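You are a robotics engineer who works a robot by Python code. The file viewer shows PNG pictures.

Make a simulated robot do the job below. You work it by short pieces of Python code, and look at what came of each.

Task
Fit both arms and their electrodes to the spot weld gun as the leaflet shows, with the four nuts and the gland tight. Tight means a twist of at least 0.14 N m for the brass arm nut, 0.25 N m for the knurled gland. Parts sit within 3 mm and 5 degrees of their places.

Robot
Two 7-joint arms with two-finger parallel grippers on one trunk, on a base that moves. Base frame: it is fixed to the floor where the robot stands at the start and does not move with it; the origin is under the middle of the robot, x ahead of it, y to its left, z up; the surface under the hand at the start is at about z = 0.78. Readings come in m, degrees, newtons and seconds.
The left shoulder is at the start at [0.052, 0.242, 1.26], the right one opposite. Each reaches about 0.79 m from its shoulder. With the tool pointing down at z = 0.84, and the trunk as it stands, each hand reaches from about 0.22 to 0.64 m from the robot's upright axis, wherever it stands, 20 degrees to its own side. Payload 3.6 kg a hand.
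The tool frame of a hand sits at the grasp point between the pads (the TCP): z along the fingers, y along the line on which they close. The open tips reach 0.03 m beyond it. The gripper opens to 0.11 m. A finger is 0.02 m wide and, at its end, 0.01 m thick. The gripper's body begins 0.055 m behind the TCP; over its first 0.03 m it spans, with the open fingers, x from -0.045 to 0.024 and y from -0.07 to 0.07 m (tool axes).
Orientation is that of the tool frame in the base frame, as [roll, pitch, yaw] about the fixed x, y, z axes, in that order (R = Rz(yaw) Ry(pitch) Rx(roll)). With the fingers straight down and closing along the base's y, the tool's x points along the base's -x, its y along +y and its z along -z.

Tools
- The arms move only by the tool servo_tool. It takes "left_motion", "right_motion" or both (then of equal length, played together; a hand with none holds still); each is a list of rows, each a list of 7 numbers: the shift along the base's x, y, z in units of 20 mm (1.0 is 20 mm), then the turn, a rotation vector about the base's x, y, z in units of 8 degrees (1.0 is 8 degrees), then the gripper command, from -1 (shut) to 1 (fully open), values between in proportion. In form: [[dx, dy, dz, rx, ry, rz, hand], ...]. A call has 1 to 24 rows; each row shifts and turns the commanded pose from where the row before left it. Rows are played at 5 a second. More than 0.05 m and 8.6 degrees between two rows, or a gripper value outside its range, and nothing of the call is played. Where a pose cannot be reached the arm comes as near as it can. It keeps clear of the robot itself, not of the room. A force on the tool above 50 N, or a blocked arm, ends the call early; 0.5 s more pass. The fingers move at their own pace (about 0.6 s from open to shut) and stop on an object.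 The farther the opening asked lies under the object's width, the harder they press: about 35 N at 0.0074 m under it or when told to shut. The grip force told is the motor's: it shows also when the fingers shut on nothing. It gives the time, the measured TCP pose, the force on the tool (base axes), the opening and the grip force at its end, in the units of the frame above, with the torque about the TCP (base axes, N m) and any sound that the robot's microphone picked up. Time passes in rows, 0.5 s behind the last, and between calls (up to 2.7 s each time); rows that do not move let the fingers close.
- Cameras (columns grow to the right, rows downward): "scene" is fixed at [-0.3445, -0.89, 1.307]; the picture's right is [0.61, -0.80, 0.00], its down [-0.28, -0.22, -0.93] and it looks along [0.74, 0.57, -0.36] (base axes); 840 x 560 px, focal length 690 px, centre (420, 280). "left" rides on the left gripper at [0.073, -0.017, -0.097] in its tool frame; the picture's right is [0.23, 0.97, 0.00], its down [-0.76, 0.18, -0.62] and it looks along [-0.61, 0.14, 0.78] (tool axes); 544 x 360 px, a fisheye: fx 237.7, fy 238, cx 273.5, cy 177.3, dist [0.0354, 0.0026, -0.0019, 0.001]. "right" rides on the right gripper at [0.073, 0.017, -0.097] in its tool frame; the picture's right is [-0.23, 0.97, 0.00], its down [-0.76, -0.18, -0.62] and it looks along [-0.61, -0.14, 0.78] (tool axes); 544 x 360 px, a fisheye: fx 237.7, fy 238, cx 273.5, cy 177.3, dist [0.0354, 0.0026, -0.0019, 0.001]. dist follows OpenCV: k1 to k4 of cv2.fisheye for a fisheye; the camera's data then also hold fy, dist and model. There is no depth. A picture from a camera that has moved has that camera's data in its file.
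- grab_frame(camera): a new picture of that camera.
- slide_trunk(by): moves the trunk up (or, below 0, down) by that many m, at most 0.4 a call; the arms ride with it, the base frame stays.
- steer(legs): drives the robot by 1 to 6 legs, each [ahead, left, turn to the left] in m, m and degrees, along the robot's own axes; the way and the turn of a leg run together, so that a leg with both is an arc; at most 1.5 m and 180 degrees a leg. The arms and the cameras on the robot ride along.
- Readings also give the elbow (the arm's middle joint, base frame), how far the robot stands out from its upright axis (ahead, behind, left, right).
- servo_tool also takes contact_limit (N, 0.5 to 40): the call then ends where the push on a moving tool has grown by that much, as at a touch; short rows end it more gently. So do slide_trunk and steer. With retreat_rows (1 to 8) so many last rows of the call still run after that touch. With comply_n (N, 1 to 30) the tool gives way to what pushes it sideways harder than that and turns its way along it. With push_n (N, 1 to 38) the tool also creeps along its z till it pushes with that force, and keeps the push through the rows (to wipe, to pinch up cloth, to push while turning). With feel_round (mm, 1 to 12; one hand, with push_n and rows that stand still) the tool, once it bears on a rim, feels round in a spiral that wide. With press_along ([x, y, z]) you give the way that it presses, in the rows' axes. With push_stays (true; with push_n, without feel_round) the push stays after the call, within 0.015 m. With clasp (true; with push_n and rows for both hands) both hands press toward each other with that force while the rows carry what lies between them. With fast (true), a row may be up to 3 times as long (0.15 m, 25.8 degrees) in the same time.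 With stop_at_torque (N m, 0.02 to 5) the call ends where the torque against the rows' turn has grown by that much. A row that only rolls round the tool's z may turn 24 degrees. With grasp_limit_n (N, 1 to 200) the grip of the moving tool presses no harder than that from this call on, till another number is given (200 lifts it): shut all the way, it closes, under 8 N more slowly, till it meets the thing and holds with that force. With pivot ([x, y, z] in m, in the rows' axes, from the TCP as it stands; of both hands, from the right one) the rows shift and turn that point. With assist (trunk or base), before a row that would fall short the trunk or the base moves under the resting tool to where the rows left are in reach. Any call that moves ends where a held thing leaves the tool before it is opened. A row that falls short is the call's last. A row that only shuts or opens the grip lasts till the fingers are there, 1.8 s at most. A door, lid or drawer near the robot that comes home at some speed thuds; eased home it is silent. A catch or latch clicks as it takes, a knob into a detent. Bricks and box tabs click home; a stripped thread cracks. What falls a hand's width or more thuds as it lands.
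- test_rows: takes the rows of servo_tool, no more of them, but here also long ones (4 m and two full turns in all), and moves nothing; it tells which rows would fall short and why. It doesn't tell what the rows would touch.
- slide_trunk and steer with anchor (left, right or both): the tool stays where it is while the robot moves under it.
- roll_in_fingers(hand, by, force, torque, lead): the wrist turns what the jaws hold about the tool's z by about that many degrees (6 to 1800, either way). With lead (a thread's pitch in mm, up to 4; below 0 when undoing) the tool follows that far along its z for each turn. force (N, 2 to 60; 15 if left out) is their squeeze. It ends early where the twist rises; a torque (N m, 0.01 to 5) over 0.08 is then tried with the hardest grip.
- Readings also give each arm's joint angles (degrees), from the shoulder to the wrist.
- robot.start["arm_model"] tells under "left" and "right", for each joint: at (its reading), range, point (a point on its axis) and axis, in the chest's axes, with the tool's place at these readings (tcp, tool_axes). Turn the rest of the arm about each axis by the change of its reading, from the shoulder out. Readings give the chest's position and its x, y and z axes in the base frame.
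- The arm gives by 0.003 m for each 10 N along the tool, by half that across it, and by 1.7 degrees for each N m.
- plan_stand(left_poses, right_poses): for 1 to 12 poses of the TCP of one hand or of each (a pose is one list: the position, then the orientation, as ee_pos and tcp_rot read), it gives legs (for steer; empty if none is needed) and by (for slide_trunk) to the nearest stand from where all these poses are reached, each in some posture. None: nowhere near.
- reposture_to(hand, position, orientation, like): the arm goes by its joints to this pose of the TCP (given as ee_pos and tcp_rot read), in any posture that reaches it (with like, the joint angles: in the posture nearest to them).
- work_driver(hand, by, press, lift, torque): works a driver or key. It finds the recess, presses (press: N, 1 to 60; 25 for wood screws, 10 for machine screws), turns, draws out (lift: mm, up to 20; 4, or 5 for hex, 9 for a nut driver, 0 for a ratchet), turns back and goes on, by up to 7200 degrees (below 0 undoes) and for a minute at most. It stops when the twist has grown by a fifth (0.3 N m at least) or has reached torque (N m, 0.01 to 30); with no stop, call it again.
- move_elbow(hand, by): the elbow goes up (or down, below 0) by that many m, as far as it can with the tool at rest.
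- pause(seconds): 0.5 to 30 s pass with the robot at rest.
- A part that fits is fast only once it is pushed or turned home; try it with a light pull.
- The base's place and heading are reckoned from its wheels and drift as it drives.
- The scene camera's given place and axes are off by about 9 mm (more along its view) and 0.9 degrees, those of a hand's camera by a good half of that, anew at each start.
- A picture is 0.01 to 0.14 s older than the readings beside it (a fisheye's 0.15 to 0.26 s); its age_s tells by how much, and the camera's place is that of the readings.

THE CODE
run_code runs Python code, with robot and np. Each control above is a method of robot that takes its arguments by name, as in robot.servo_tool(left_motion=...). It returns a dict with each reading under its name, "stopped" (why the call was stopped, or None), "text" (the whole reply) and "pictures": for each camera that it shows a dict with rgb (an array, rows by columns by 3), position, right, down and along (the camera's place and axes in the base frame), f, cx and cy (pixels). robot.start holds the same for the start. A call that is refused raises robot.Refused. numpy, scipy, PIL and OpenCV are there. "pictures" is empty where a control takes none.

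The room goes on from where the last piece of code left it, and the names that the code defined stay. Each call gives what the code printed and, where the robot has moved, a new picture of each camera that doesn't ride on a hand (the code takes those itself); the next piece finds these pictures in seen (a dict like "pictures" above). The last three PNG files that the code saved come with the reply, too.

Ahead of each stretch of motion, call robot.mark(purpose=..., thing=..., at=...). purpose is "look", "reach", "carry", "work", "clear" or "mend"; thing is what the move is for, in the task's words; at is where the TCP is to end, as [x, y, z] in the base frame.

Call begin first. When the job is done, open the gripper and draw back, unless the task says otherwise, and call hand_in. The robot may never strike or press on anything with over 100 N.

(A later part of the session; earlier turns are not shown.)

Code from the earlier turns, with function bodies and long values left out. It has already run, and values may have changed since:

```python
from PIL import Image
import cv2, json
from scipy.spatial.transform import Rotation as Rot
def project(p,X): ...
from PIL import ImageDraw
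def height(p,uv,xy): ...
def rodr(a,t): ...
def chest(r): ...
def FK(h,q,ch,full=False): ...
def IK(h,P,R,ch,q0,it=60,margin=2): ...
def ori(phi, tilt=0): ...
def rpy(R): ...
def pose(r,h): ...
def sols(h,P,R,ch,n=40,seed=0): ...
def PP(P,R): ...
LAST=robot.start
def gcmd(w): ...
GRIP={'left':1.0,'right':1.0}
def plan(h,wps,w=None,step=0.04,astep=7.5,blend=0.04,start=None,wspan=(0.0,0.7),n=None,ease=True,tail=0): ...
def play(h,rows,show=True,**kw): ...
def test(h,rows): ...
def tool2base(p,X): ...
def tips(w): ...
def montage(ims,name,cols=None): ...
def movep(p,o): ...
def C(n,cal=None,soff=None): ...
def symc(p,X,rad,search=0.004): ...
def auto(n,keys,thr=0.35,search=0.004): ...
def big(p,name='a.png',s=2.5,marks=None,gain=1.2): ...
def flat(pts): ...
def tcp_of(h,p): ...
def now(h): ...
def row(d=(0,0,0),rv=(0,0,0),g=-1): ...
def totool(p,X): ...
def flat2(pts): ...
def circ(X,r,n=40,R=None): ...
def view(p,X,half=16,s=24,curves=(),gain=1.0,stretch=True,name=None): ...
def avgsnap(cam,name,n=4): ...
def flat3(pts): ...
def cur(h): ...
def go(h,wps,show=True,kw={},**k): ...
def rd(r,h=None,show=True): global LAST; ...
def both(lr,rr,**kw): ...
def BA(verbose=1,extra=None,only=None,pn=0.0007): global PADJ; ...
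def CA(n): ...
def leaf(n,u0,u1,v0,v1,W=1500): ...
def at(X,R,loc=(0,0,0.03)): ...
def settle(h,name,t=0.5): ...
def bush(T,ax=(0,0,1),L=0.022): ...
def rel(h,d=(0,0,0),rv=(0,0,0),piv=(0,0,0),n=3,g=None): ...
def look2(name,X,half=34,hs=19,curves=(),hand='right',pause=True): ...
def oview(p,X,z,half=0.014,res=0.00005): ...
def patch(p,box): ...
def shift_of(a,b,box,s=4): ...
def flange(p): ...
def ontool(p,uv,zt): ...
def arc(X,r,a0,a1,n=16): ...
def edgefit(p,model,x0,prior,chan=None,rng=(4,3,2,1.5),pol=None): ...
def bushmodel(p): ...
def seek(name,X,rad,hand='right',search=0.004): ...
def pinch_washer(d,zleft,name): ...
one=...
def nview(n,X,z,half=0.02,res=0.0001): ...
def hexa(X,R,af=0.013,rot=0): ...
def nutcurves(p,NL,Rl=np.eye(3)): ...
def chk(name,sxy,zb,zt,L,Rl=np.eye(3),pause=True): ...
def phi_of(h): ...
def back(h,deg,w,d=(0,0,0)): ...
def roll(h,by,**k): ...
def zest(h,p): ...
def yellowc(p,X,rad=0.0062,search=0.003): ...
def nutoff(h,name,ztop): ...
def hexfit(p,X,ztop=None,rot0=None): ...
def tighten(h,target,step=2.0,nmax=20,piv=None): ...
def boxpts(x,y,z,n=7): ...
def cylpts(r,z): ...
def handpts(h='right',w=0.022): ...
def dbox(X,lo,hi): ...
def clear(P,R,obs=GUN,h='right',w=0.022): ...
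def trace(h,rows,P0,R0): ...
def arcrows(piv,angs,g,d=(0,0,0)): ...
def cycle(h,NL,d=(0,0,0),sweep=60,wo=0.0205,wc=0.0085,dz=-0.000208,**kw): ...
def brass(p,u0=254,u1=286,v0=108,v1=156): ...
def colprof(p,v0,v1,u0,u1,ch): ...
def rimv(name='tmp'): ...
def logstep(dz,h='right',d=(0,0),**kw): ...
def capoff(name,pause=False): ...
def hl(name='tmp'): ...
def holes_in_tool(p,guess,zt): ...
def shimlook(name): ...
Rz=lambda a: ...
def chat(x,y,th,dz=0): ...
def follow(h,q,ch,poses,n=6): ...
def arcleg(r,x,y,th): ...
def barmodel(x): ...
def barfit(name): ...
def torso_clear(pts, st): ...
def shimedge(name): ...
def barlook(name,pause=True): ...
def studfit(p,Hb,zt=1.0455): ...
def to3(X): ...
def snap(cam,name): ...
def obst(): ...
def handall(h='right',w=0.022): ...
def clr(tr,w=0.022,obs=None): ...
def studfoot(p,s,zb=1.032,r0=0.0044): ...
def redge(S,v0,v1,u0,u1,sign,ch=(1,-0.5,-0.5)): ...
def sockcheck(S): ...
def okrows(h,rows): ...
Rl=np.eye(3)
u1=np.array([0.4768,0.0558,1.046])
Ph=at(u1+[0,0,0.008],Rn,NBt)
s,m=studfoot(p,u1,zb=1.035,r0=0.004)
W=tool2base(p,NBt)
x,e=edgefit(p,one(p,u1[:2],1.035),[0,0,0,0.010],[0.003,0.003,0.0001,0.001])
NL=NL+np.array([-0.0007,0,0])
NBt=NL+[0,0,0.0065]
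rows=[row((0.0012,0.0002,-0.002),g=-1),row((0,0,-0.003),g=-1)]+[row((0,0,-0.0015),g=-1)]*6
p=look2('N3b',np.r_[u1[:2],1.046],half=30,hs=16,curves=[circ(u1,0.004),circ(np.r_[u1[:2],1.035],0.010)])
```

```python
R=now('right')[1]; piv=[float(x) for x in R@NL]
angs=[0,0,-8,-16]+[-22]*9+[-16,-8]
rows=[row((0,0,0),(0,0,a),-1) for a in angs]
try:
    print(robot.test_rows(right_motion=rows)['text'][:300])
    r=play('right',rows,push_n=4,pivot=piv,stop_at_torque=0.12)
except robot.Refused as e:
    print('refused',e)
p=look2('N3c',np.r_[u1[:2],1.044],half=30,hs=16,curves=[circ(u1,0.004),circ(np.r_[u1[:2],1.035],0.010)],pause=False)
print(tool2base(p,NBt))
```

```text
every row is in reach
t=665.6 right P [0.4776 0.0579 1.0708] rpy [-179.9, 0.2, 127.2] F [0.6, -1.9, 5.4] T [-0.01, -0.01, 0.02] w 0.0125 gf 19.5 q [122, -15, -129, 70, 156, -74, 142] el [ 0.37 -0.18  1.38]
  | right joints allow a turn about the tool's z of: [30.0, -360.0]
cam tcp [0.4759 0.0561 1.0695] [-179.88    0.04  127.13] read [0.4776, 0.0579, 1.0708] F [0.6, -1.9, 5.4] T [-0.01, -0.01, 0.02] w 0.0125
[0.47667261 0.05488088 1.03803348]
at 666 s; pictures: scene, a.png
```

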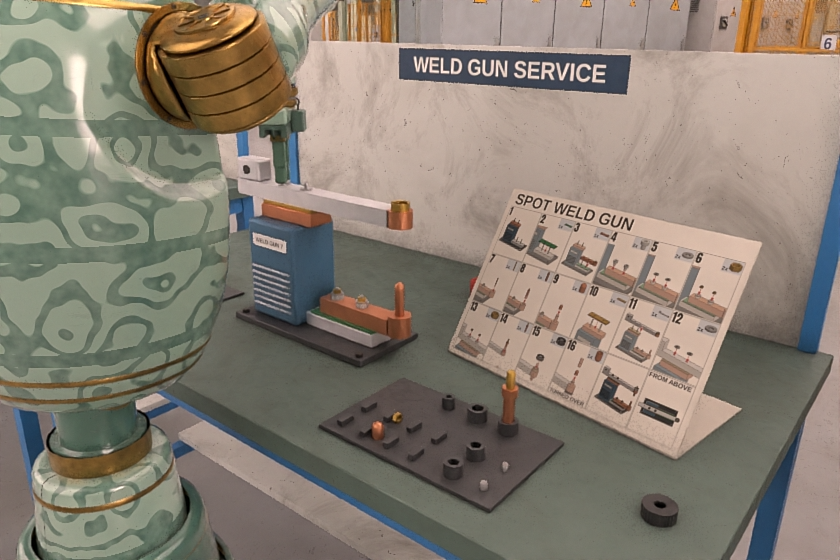

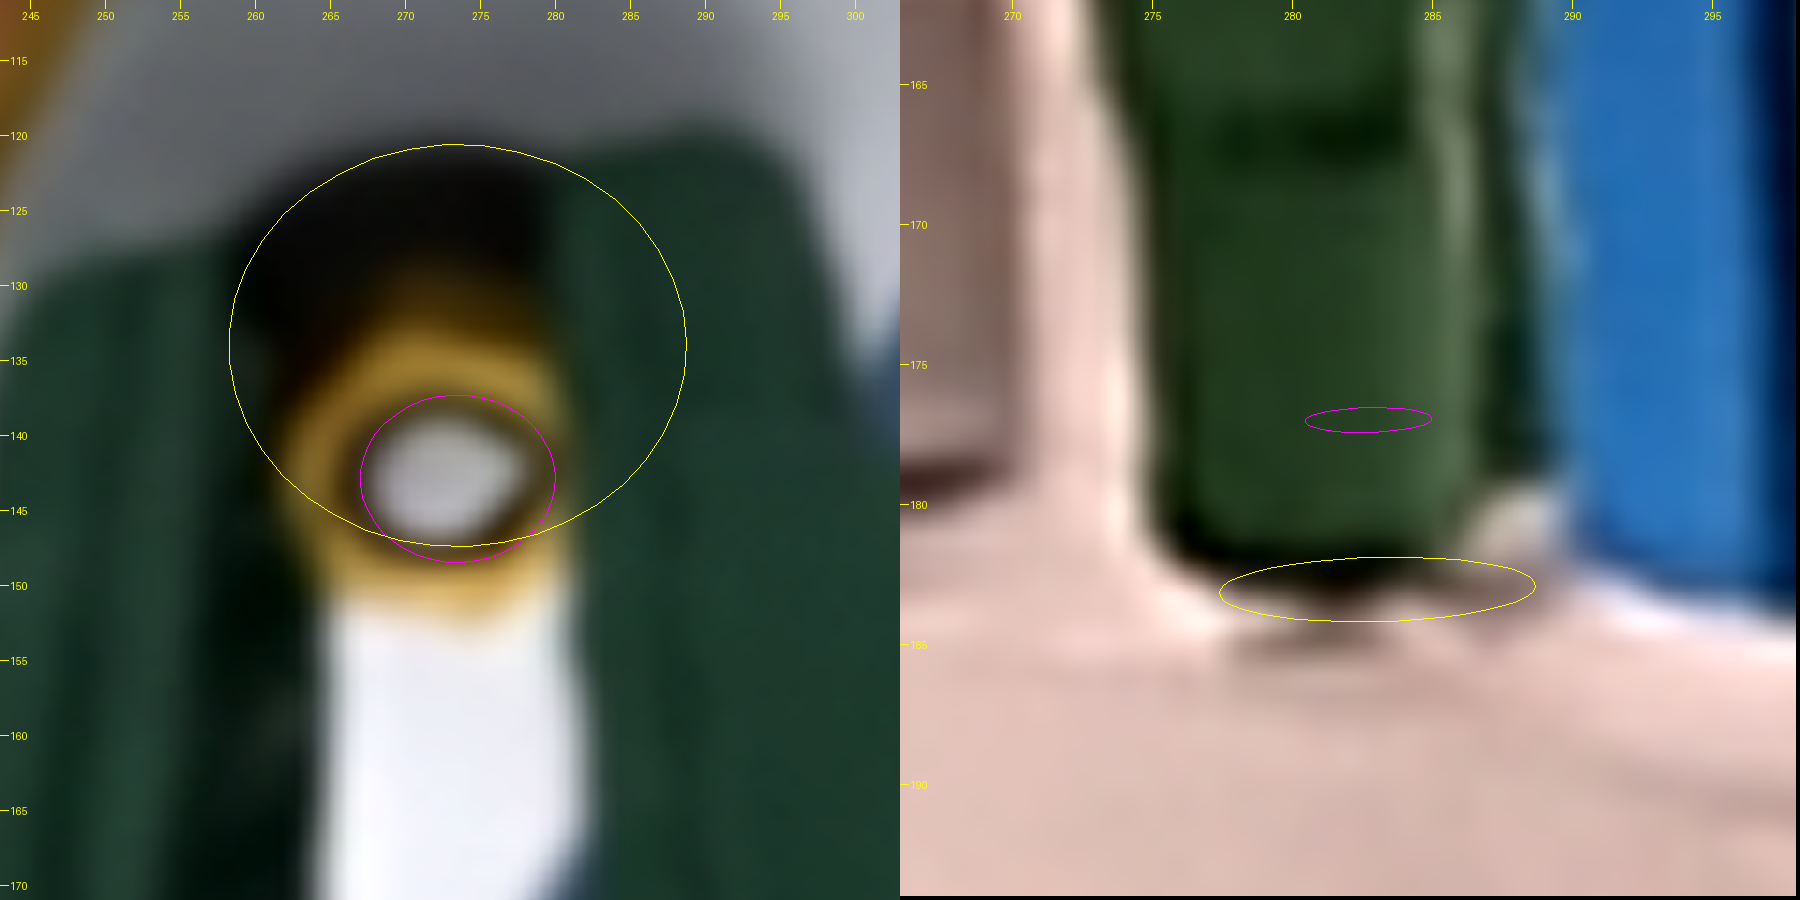

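```python
def prof(deg,mx=23):
    n=int(np.ceil(abs(deg)/mx))+1; v=np.ones(n); v[0]=v[-1]=0.5; return v/v.sum()
def ret(h,deg,wo=0.022,d=(0,0,0)):
    rows=[row(g=gcmd(wo))]+[row(np.array(d)*k,(0,0,deg*k),gcmd(wo)) for k in prof(deg)]
    r=play(h,rows,show=False); print('  ret phi %.1f'%phi_of(h),r[h+'_ee_pos'],'F',r[h+'_force'],'w',r[h+'_grip_width'],r['stopped'] or ''); return r
def fwd(h,deg,pitch=0.00125,lim=0.1,wc=None,**kw):
    g=-1 if wc is None else gcmd(wc)
    rows=[row(g=g)]+[row((0,0,-pitch*deg/360*k),(0,0,-deg*k),g) for k in prof(deg)]
    r=play(h,rows,show=False,stop_at_torque=lim,**kw)
    print('t',r['time_s'],'fwd phi %.1f'%phi_of(h),r[h+'_ee_pos'],'F',r[h+'_force'],'T',r[h+'_wrist_torque'],'w',r[h+'_grip_width'],'gf',r[h+'_gripper_force'],r['stopped'] or '',[l for l in r['text'].split('\n') if 'sound' in l]); return r
R=now('right')[1]; d=R@NL; d[2]=0.001; print(d)
robot.mark(purpose='work',thing='third brass arm nut',at=[0.478,0.057,1.068])
r=ret('right',240,d=d)
p=look2('N3d',np.r_[u1[:2],1.044],half=30,hs=16,curves=[circ(u1,0.004),circ(np.r_[u1[:2],1.035],0.010)],pause=False)
print(hexfit(p,np.r_[u1[:2],1.0445]))
```

```text
[ 0.00074626 -0.00125505  0.001     ]
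  ret phi 7.6 [0.4774, 0.0563, 1.0702] F [-0.1, -0.3, 0.0] w 0.0224 
cam tcp [0.4764 0.0576 1.0686] [-179.89    0.15    7.47] read [0.4774, 0.0563, 1.0702] F [-0.1, -0.3, 0.0] T [-0.02, 0.03, -0.02] w 0.0224
(array([0.47502196, 0.05793766, 1.0445    ]), np.float64(10.595087174981785), np.float64(0.05784383720769774), np.float64(0.0957280769944191))
at 670 s; pictures: scene, a.png
```

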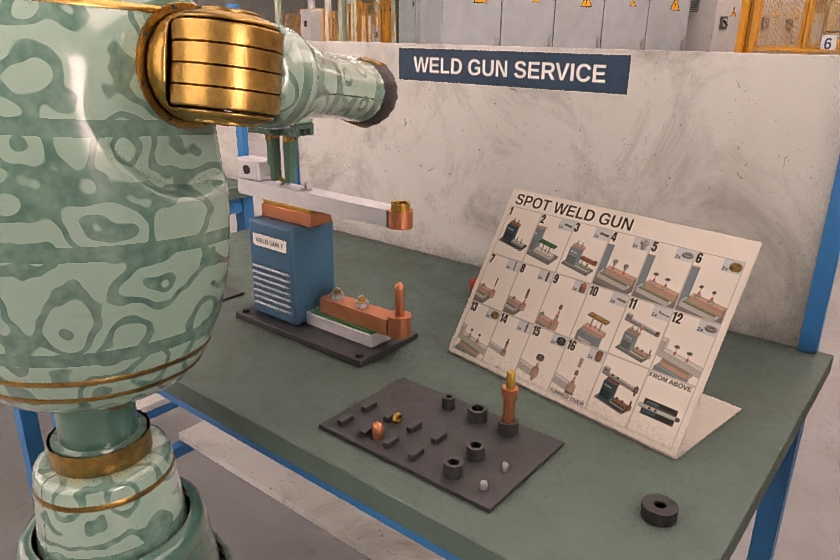

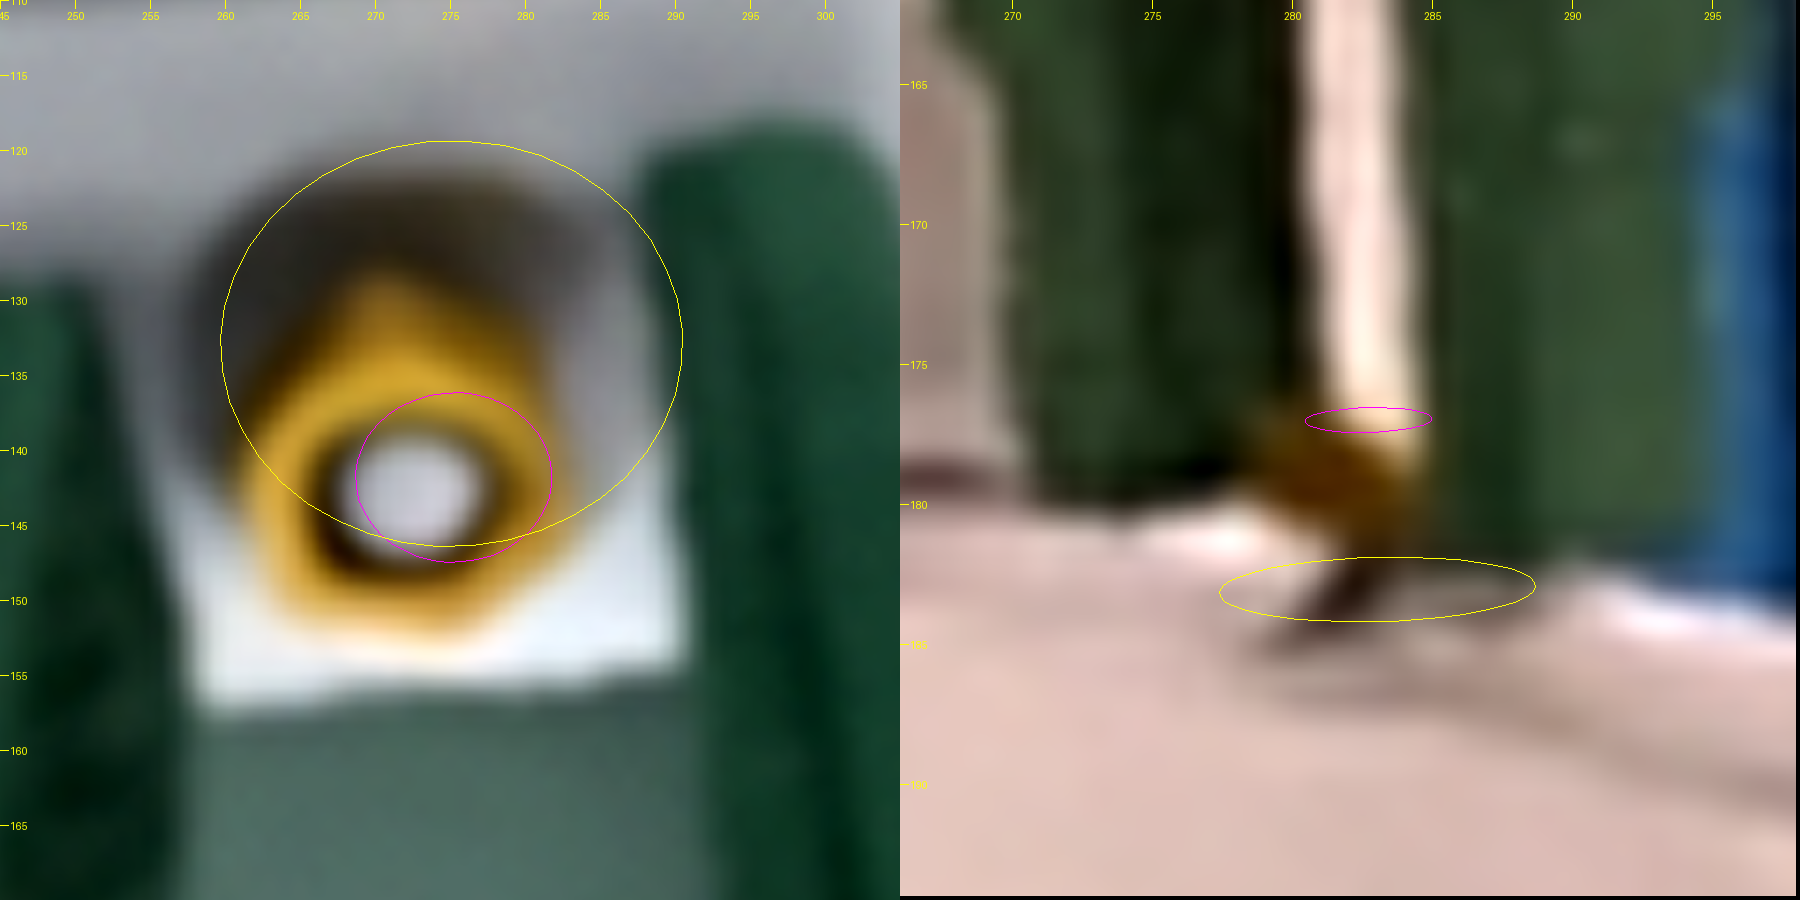

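```python
def fwd(h,deg,pitch=0.00125,lim=0.1,wc=None,d=(0,0,0),**kw):
    g=-1 if wc is None else gcmd(wc)
    rows=[row(d,g=g)]+[row((0,0,-pitch*deg/360*k),(0,0,-deg*k),g) for k in prof(deg)]
    r=play(h,rows,show=False,stop_at_torque=lim,**kw)
    print('t',r['time_s'],'fwd phi %.1f'%phi_of(h),r[h+'_ee_pos'],'F',r[h+'_force'],'T',r[h+'_wrist_torque'],'w',r[h+'_grip_width'],'gf',r[h+'_gripper_force'],r['stopped'] or '',[l for l in r['text'].split('\n') if 'sound' in l]); return r
r=fwd('right',180,d=(-0.001,0.0002,0))
if not r['stopped']:
    r=ret('right',180); r=fwd('right',180)
p=look2('N3e',np.r_[u1[:2],1.044],half=30,hs=16,curves=[circ(u1,0.004),circ(np.r_[u1[:2],1.035],0.010)],pause=False)
```

```text
t 672.5 fwd phi 187.3 [0.4774, 0.0563, 1.0698] F [1.9, -0.6, 0.4] T [0.05, -0.06, -0.01] w 0.0125 gf 19.8  []
  ret phi 7.7 [0.4773, 0.0565, 1.0704] F [-0.4, 0.4, 0.6] w 0.0223 
t 678.0 fwd phi 187.3 [0.4771, 0.0559, 1.0689] F [-0.4, -2.8, 1.7] T [-0.01, -0.02, 0.01] w 0.0122 gf 21.0  []
cam tcp [0.4752 0.055  1.0675] [-179.81   -0.32 -172.75] read [0.4771, 0.0559, 1.0689] F [-0.4, -2.8, 1.7] T [-0.01, -0.02, 0.01] w 0.0122
at 678 s; pictures: scene, a.png
```

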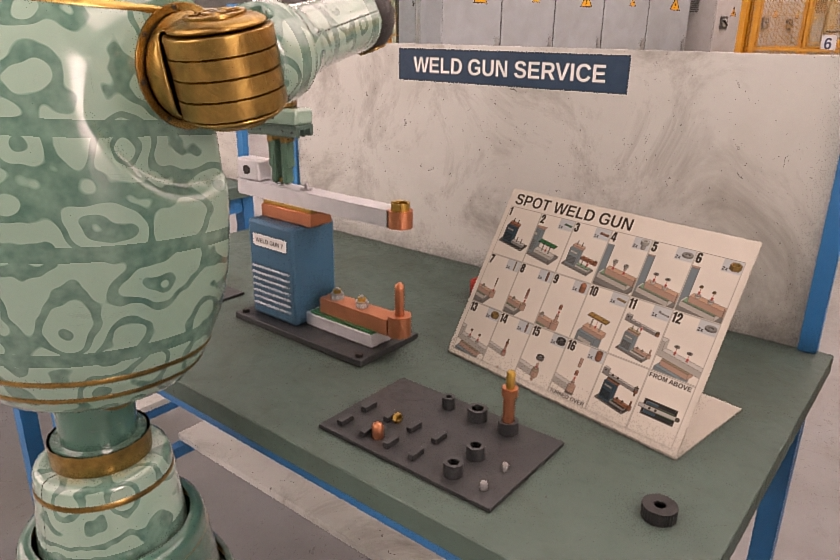

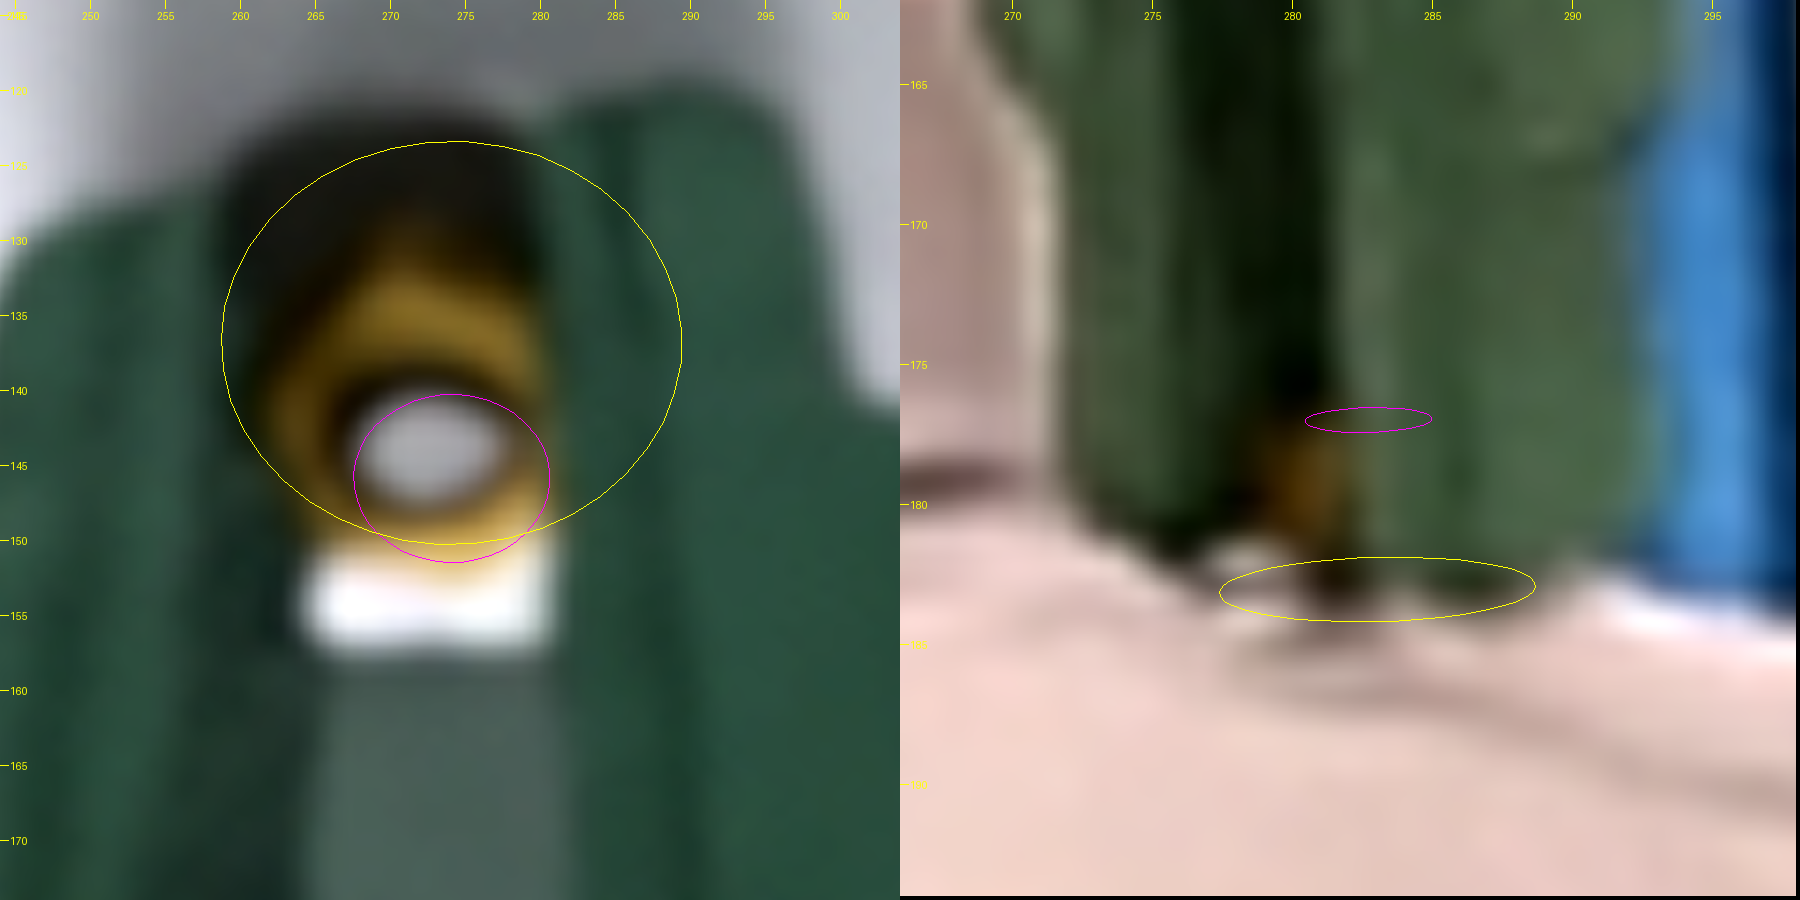

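```python
tot=606
for i in range(7):
    z=LAST['right_ee_pos'][2]
    r=ret('right',180,d=(0,0,float(np.clip(1.0686-z,0,0.001)))); r=fwd('right',180,lim=0.08)
    if r['stopped'] or r['right_grip_width']>0.0133 or abs(r['right_wrist_torque'][2])>0.06 or abs(r['right_force'][2])>8: break
    tot+=180
print(tot)
p=look2('N3f',np.r_[u1[:2],1.044],half=30,hs=16,curves=[circ(u1,0.004),circ(np.r_[u1[:2],1.035],0.010)],pause=False)
```

```text
ret phi 7.7 [0.477, 0.0567, 1.0679] F [0.3, -0.8, 0.1] w 0.0222 
t 683.2 fwd phi 187.3 [0.4776, 0.0554, 1.0673] F [1.2, -2.7, -0.2] T [-0.1, 0.01, -0.01] w 0.0124 gf 21.2  []
  ret phi 7.7 [0.4793, 0.0573, 1.0689] F [0.4, -1.2, 0.0] w 0.0223 
t 688.8 fwd phi 187.3 [0.4762, 0.0571, 1.0678] F [-1.6, -4.3, 1.5] T [-0.17, 0.0, -0.01] w 0.0122 gf 21.3  []
  ret phi 7.7 [0.4775, 0.0577, 1.0695] F [-0.1, 0.1, -0.4] w 0.0223 
t 694.8 fwd phi 187.2 [0.4767, 0.0563, 1.0689] F [0.5, -2.8, 1.9] T [-0.06, 0.04, 0.0] w 0.0124 gf 21.5  []
  ret phi 7.7 [0.477, 0.0568, 1.0682] F [0.9, 0.0, -0.2] w 0.0223 
t 699.9 fwd phi 187.5 [0.4794, 0.0579, 1.0674] F [1.8, -4.1, 0.6] T [-0.1, -0.02, -0.02] w 0.0122 gf 21.0  []
  ret phi 7.8 [0.4775, 0.0568, 1.07] F [0.6, -0.3, 0.0] w 0.0223 
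t 705.0 fwd phi 245.7 [0.4777, 0.0583, 1.0697] F [-0.2, 1.3, 1.3] T [0.01, 0.03, -0.1] w 0.0125 gf 22.1 stopped in row 9 (right hand): the torque grew by the amount asked; the commanded pose is now the measured one []
1326
cam tcp [0.4772 0.0567 1.066 ] [-179.95   -0.29 -114.45] read [0.4777, 0.0583, 1.0697] F [-0.2, 1.3, 1.3] T [0.01, 0.03, -0.1] w 0.0125
at 705 s; pictures: scene, a.png
```

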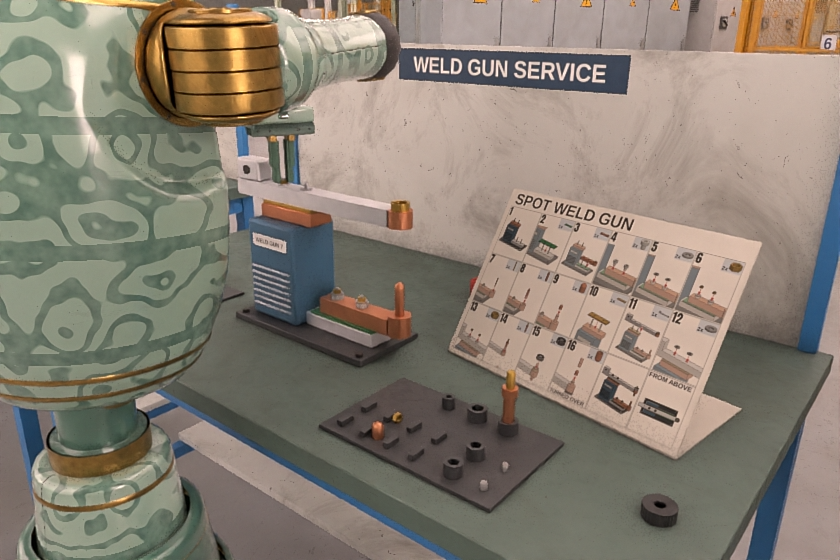

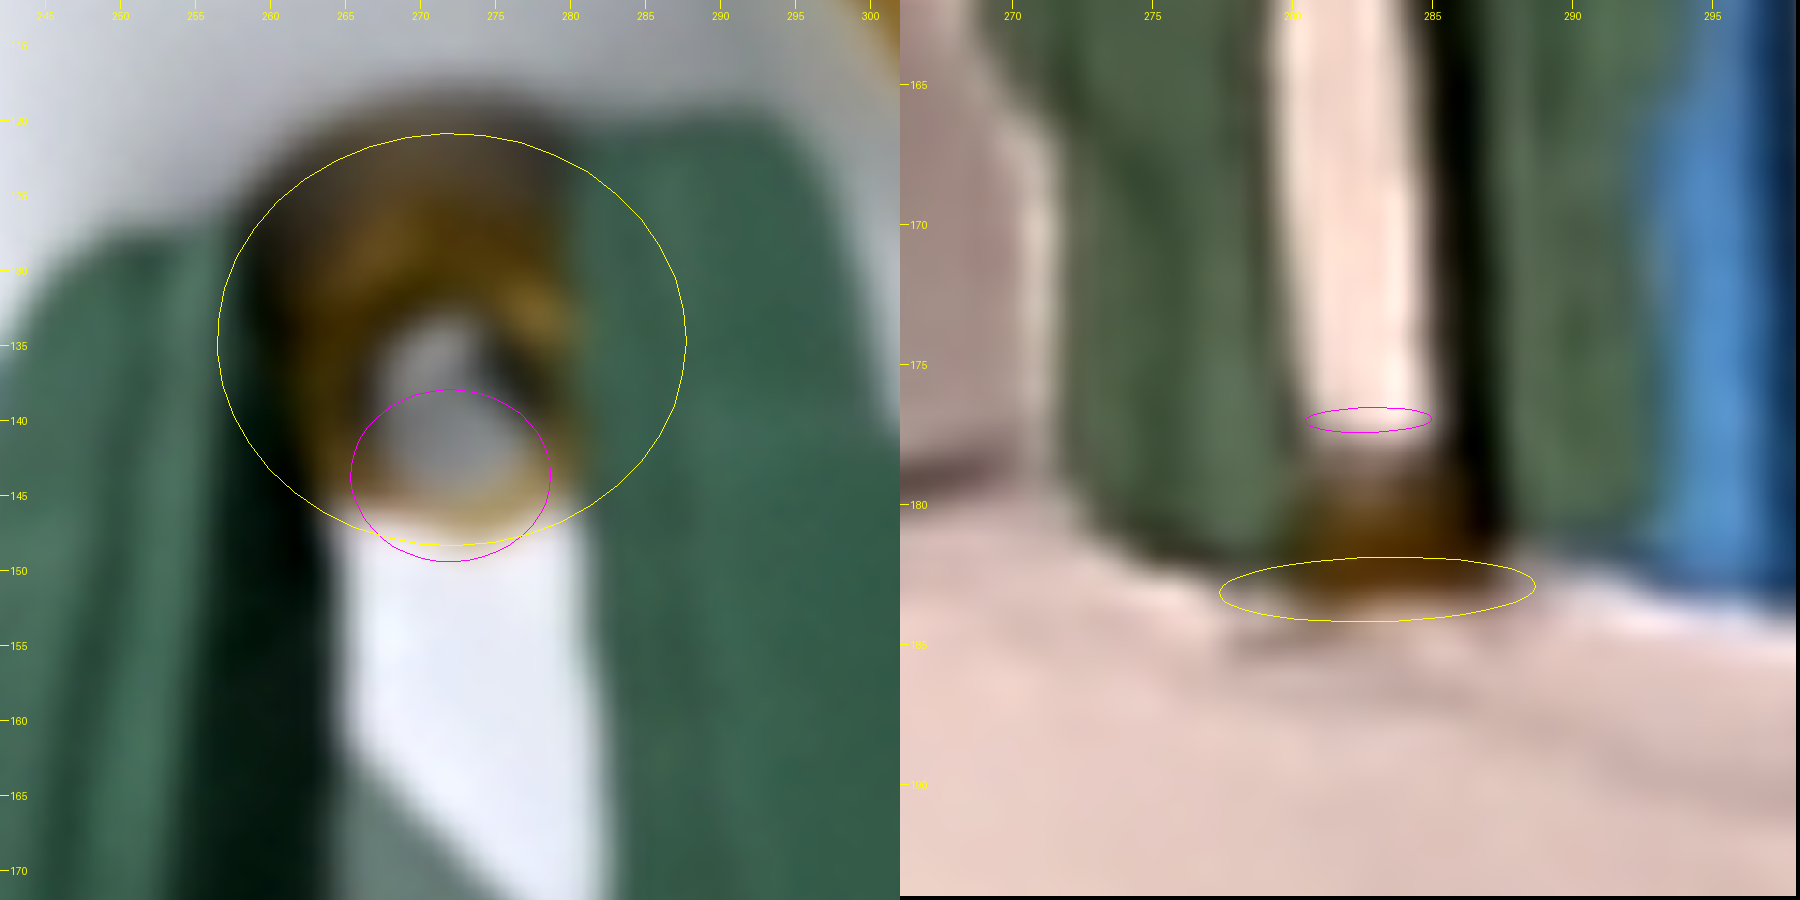

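```python
r=play('right',[row(g=-1)]*2,grasp_limit_n=200)
out=tighten('right',0.2,step=2.5,nmax=10)
print(LAST['right_force'],LAST['right_wrist_torque'],LAST['right_gripper_force'])
```

```text
t=705.4 right P [0.4777 0.0584 1.0697] rpy [180.0, -0.1, -113.9] F [-0.1, -0.4, 2.0] T [0.0, -0.02, -0.06] w 0.012 gf 35.3 q [98, -6, -95, 69, 128, -104, 47] el [ 0.4  -0.22  1.28]
  | right joints allow a turn about the tool's z of: [150.0, -240.0]
[(np.float64(243.9), 0.09, 0.0119), (np.float64(241.6), 0.12, 0.0119), (np.float64(238.9), 0.15, 0.0119), (np.float64(236.7), 0.18, 0.012), (np.float64(234.3), 0.2, 0.012)]
[1.2, 0.9, 2.0] [0.02, -0.04, 0.2] 34.8
at 709 s; pictures: scene
```

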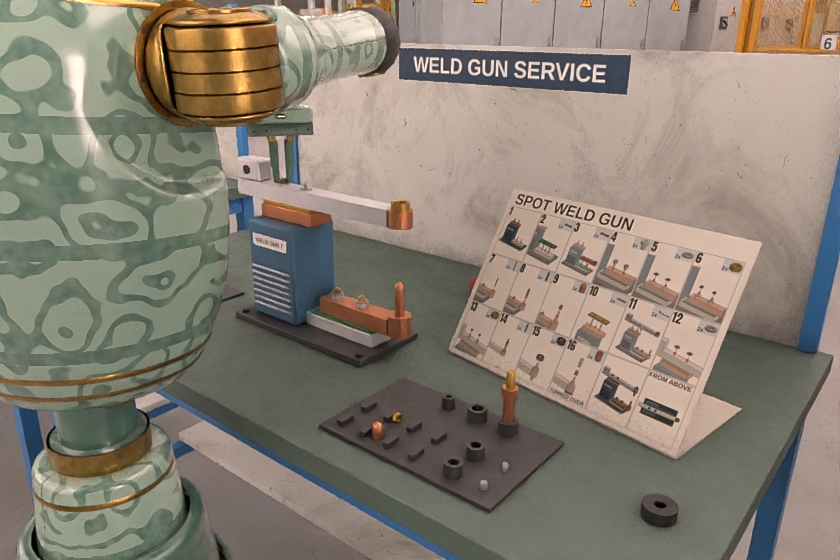

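```python
p=C('R0')
X=to3(np.array([0.309,-0.3555,0.791])); print(X)
ims=[view(p,X,half=40,s=11)]
# ortho grid view at rib-top height
def orthov(p,c,z,half=0.04,px=880,curves=()):
    xs=np.linspace(half,-half,px); ys=np.linspace(half,-half,px)
    G=np.stack(np.meshgrid(c[0]+xs,c[1]+ys,indexing='ij'),-1); G=np.concatenate([G,np.full(G.shape[:2]+(1,),z)],-1)
    uv=project(p,G.reshape(-1,3)).reshape(px,px,2).astype(np.float32)
    a=cv2.remap(p['rgb'],uv[...,0]-0.5+0.5,uv[...,1]-0.5+0.5,cv2.INTER_CUBIC).astype(float); lo,hi=np.percentile(a,0.5),np.percentile(a,99.7)
    im=Image.fromarray(np.clip((a-lo)/(hi-lo)*255,0,255).astype(np.uint8)); d=ImageDraw.Draw(im); s=px/2/half
    for v in np.arange(np.ceil((c[0]-half)*100),(c[0]+half)*100)/100:
        r_=(c[0]+half-v)*s; d.line([(0,r_),(12,r_)],fill=(255,255,0)); d.text((14,r_-5),'%.2f'%v,fill=(255,255,0))
        for w in np.arange(np.ceil((c[1]-half)*100),(c[1]+half)*100)/100:
            k=(c[1]+half-w)*s; d.ellipse([k-1,r_-1,k+1,r_+1],fill=(0,255,255))
    for w in np.arange(np.ceil((c[1]-half)*100),(c[1]+half)*100)/100:
        k=(c[1]+half-w)*s; d.line([(k,0),(k,12)],fill=(255,255,0)); d.text((k-14,14),'%.2f'%w,fill=(255,255,0))
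    for cu in curves:
        d.line([((c[1]+half-q[1])*s,(c[0]+half-q[0])*s) for q in cu],fill=(255,0,255))
    return im
ims.append(orthov(p,X+[-0.01,-0.01,0],0.791,half=0.05))
montage(ims,'a.png')
```

```text
[ 0.30343786 -0.35807077  0.791     ]
at 709 s; pictures: a.png
```

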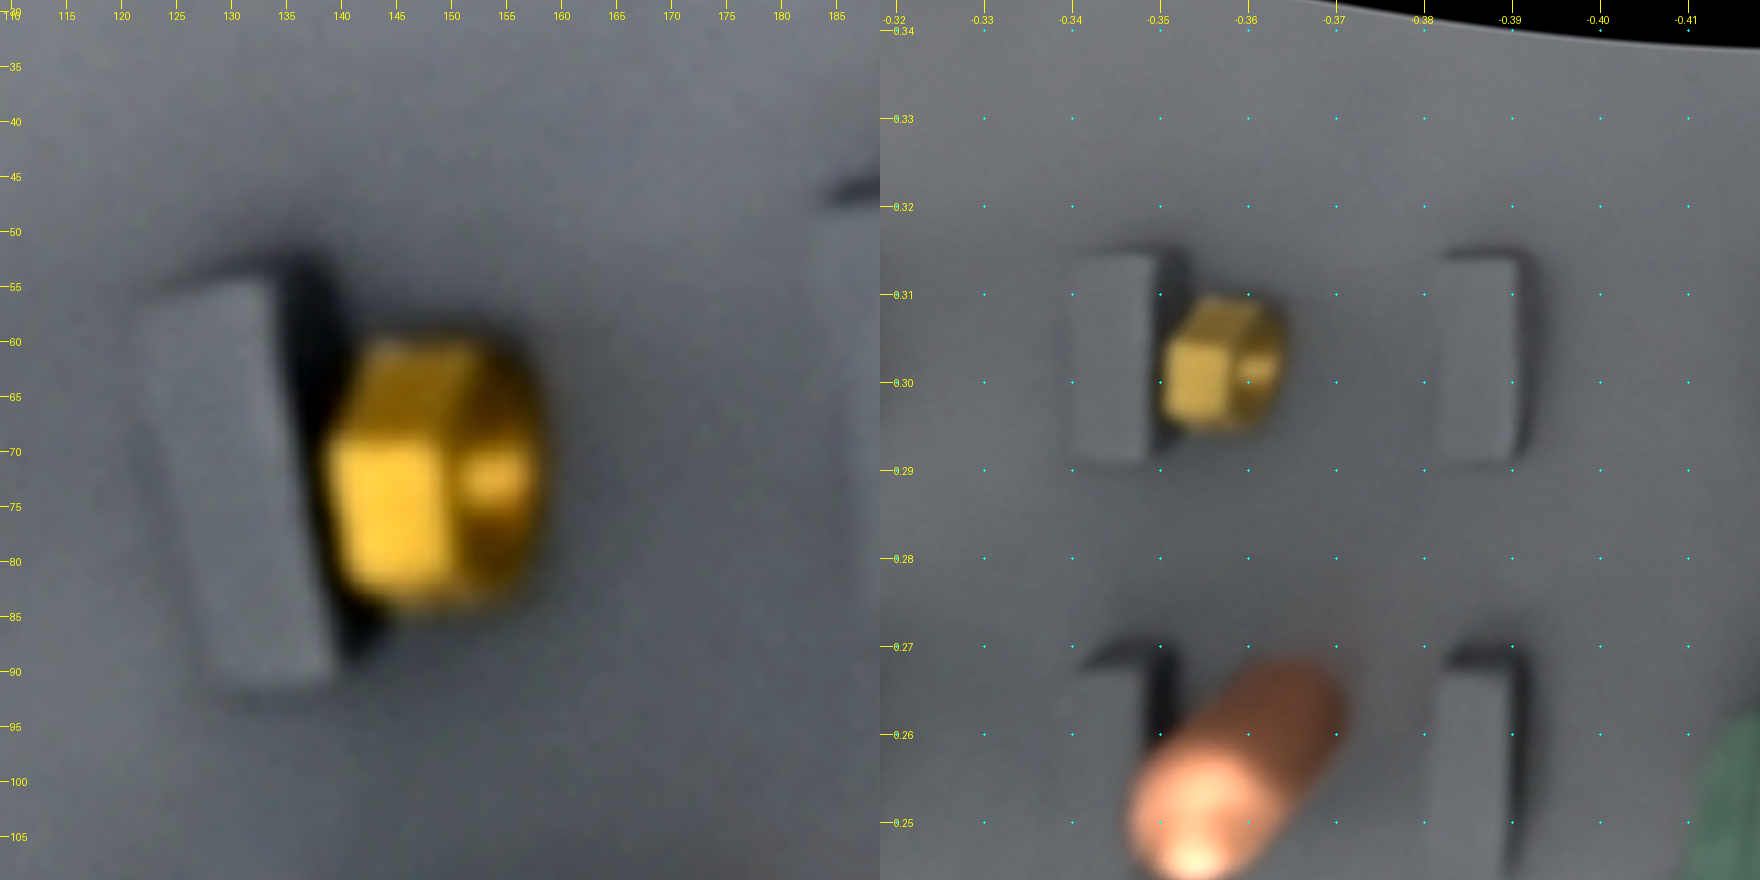

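```python
robot.mark(purpose='clear',thing='third brass arm nut',at=[0.4775,0.057,1.095])
P0,R0=cur('right')
pre=[row((0,0,0),(0,0,1.5),gcmd(0.024)),row(g=gcmd(0.024))]
R1=Rot.from_euler('z',1.5,degrees=True).as_matrix()@R0
Pt=np.array([0.3025,-0.3405,0.836]); Rt=ori(270)
GRIP['right']=gcmd(0.024)
rows=plan('right',[(P0+[0,0,0.04],R1),(np.array([0.385,-0.08,1.085]),ori(250)),(np.array([0.335,-0.30,0.93]),Rt),(Pt+[0,0,0.04],Rt),(Pt,Rt)],start=(P0,R1),w=0.001,wspan=(0.25,0.7),blend=0.05)
print(len(rows),test('right',pre+rows[:22])['text'][:200]); tr=trace('right',rows,P0,R1); print(clr(tr,w=0.024))
```

```text
TEST 19 every row is in reach
17 every row is in reach
[0.005, 0.019, 0.037, 0.038, 0.033, 0.035, 0.043, 0.052, 0.053, 0.038, 0.035, 0.04, 0.048, 0.067, 0.092, 0.119, 0.125, 0.122]
at 709 s; pictures: scene
```

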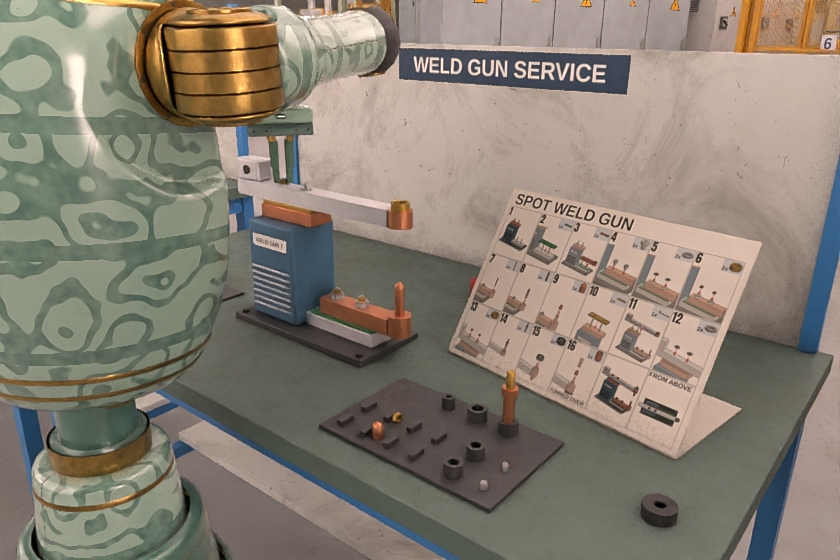

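```python
r=play('right',pre+rows[:2],show=False)
robot.mark(purpose='reach',thing='fourth brass arm nut',at=[float(x) for x in Pt])
r=play('right',rows[2:])
N4=np.array([0.302,-0.358,0.791])
def standing(c,ang=0):
    Rn_=Rot.from_euler('z',ang,degrees=True).as_matrix()
    t=np.radians(np.arange(0,361,60)); out=[]
    for s in(-1,1): out.append(c+np.stack([0.0075*np.cos(t),0*t+s*0.00325,0.0075*np.sin(t)],1)@Rn_.T)
    return out
p=look2('N4a',N4,half=40,hs=22,curves=standing(N4))
```

```text
t=713.6 right P [ 0.2996 -0.3416  0.8361] rpy [179.5, -0.3, -90.8] F [-0.1, 0.5, 0.7] T [0.02, -0.01, 0.02] w 0.0001 gf 27.6 q [62, 69, -110, 129, 66, -74, 11] el [ 0.24 -0.58  1.18]
  | right joints allow a turn about the tool's z of: [160.0, -190.0]
cam tcp [ 0.2992 -0.3423  0.8373] [179.6   -0.42 -90.79] read [0.2999, -0.3415, 0.8363] F [0.4, -0.1, -0.3] T [0.0, 0.02, -0.03] w 0.0001
at 714 s; pictures: scene, a.png
```

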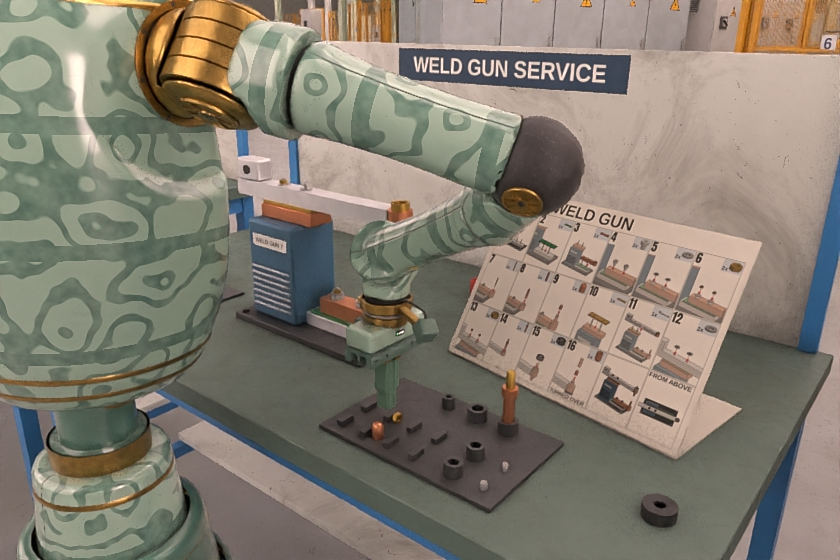

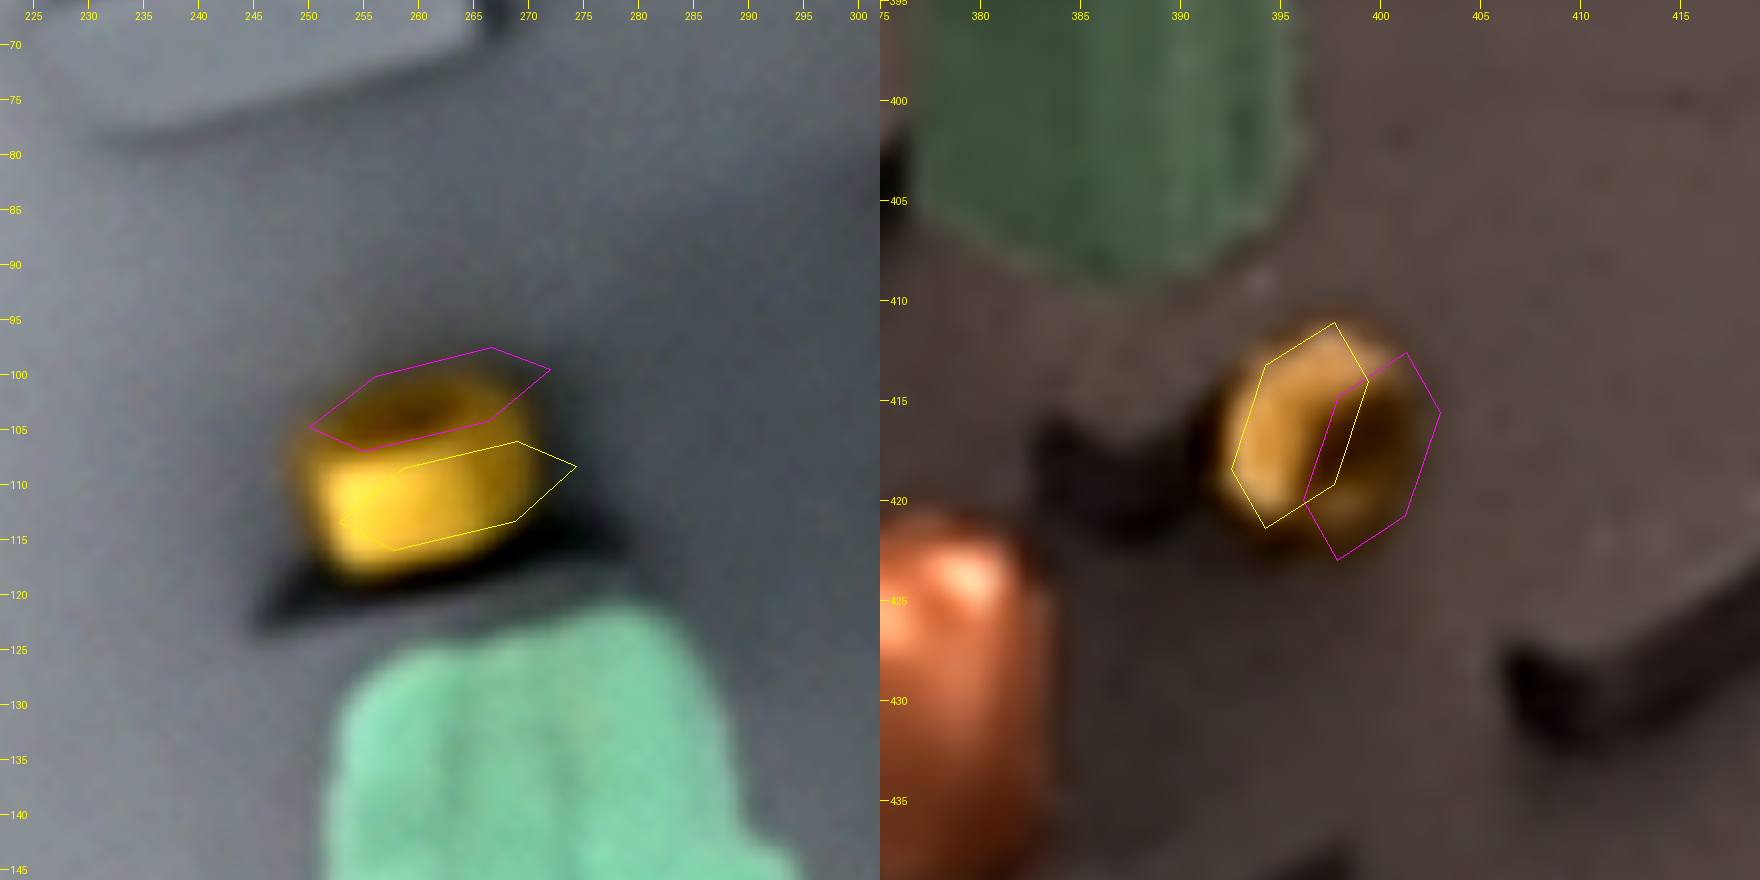

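```python
print(project(p,tool2base(p,np.array([0.0086,0,0.03]))))
robot.mark(purpose='work',thing='fourth brass arm nut',at=[0.3035,-0.3535,0.829])
g=gcmd(0.001)
rows=[row((0.002,0.001,-0.004),g=g),row((0.002,0,-0.005),g=g),row((0,0,-0.003),g=g),row((0,-0.003,0),g=g)]+[row((0,-0.0027,0.001),g=g)]*4
r=play('right',rows,contact_limit=5)
p=look2('N4b',N4+[0,-0.006,-0.002],half=40,hs=22,curves=standing(N4+[0.0015,0.002,0]))
```

```text
[269.25649808 125.14413261]
t=716.0 right P [ 0.3057 -0.3523  0.8293] rpy [179.6, -0.3, -90.8] F [0.1, -0.7, -0.9] T [-0.03, 0.0, 0.03] w 0.0001 gf 27.3 q [62, 70, -110, 126, 66, -71, 7] el [ 0.23 -0.58  1.18]
  | right joints allow a turn about the tool's z of: [170.0, -190.0]
cam tcp [ 0.306  -0.3543  0.8284] [179.64  -0.47 -90.95] read [0.3059, -0.3523, 0.8293] F [-0.2, 0.1, 0.2] T [-0.02, 0.03, 0.0] w 0.0001
at 717 s; pictures: scene, a.png
```

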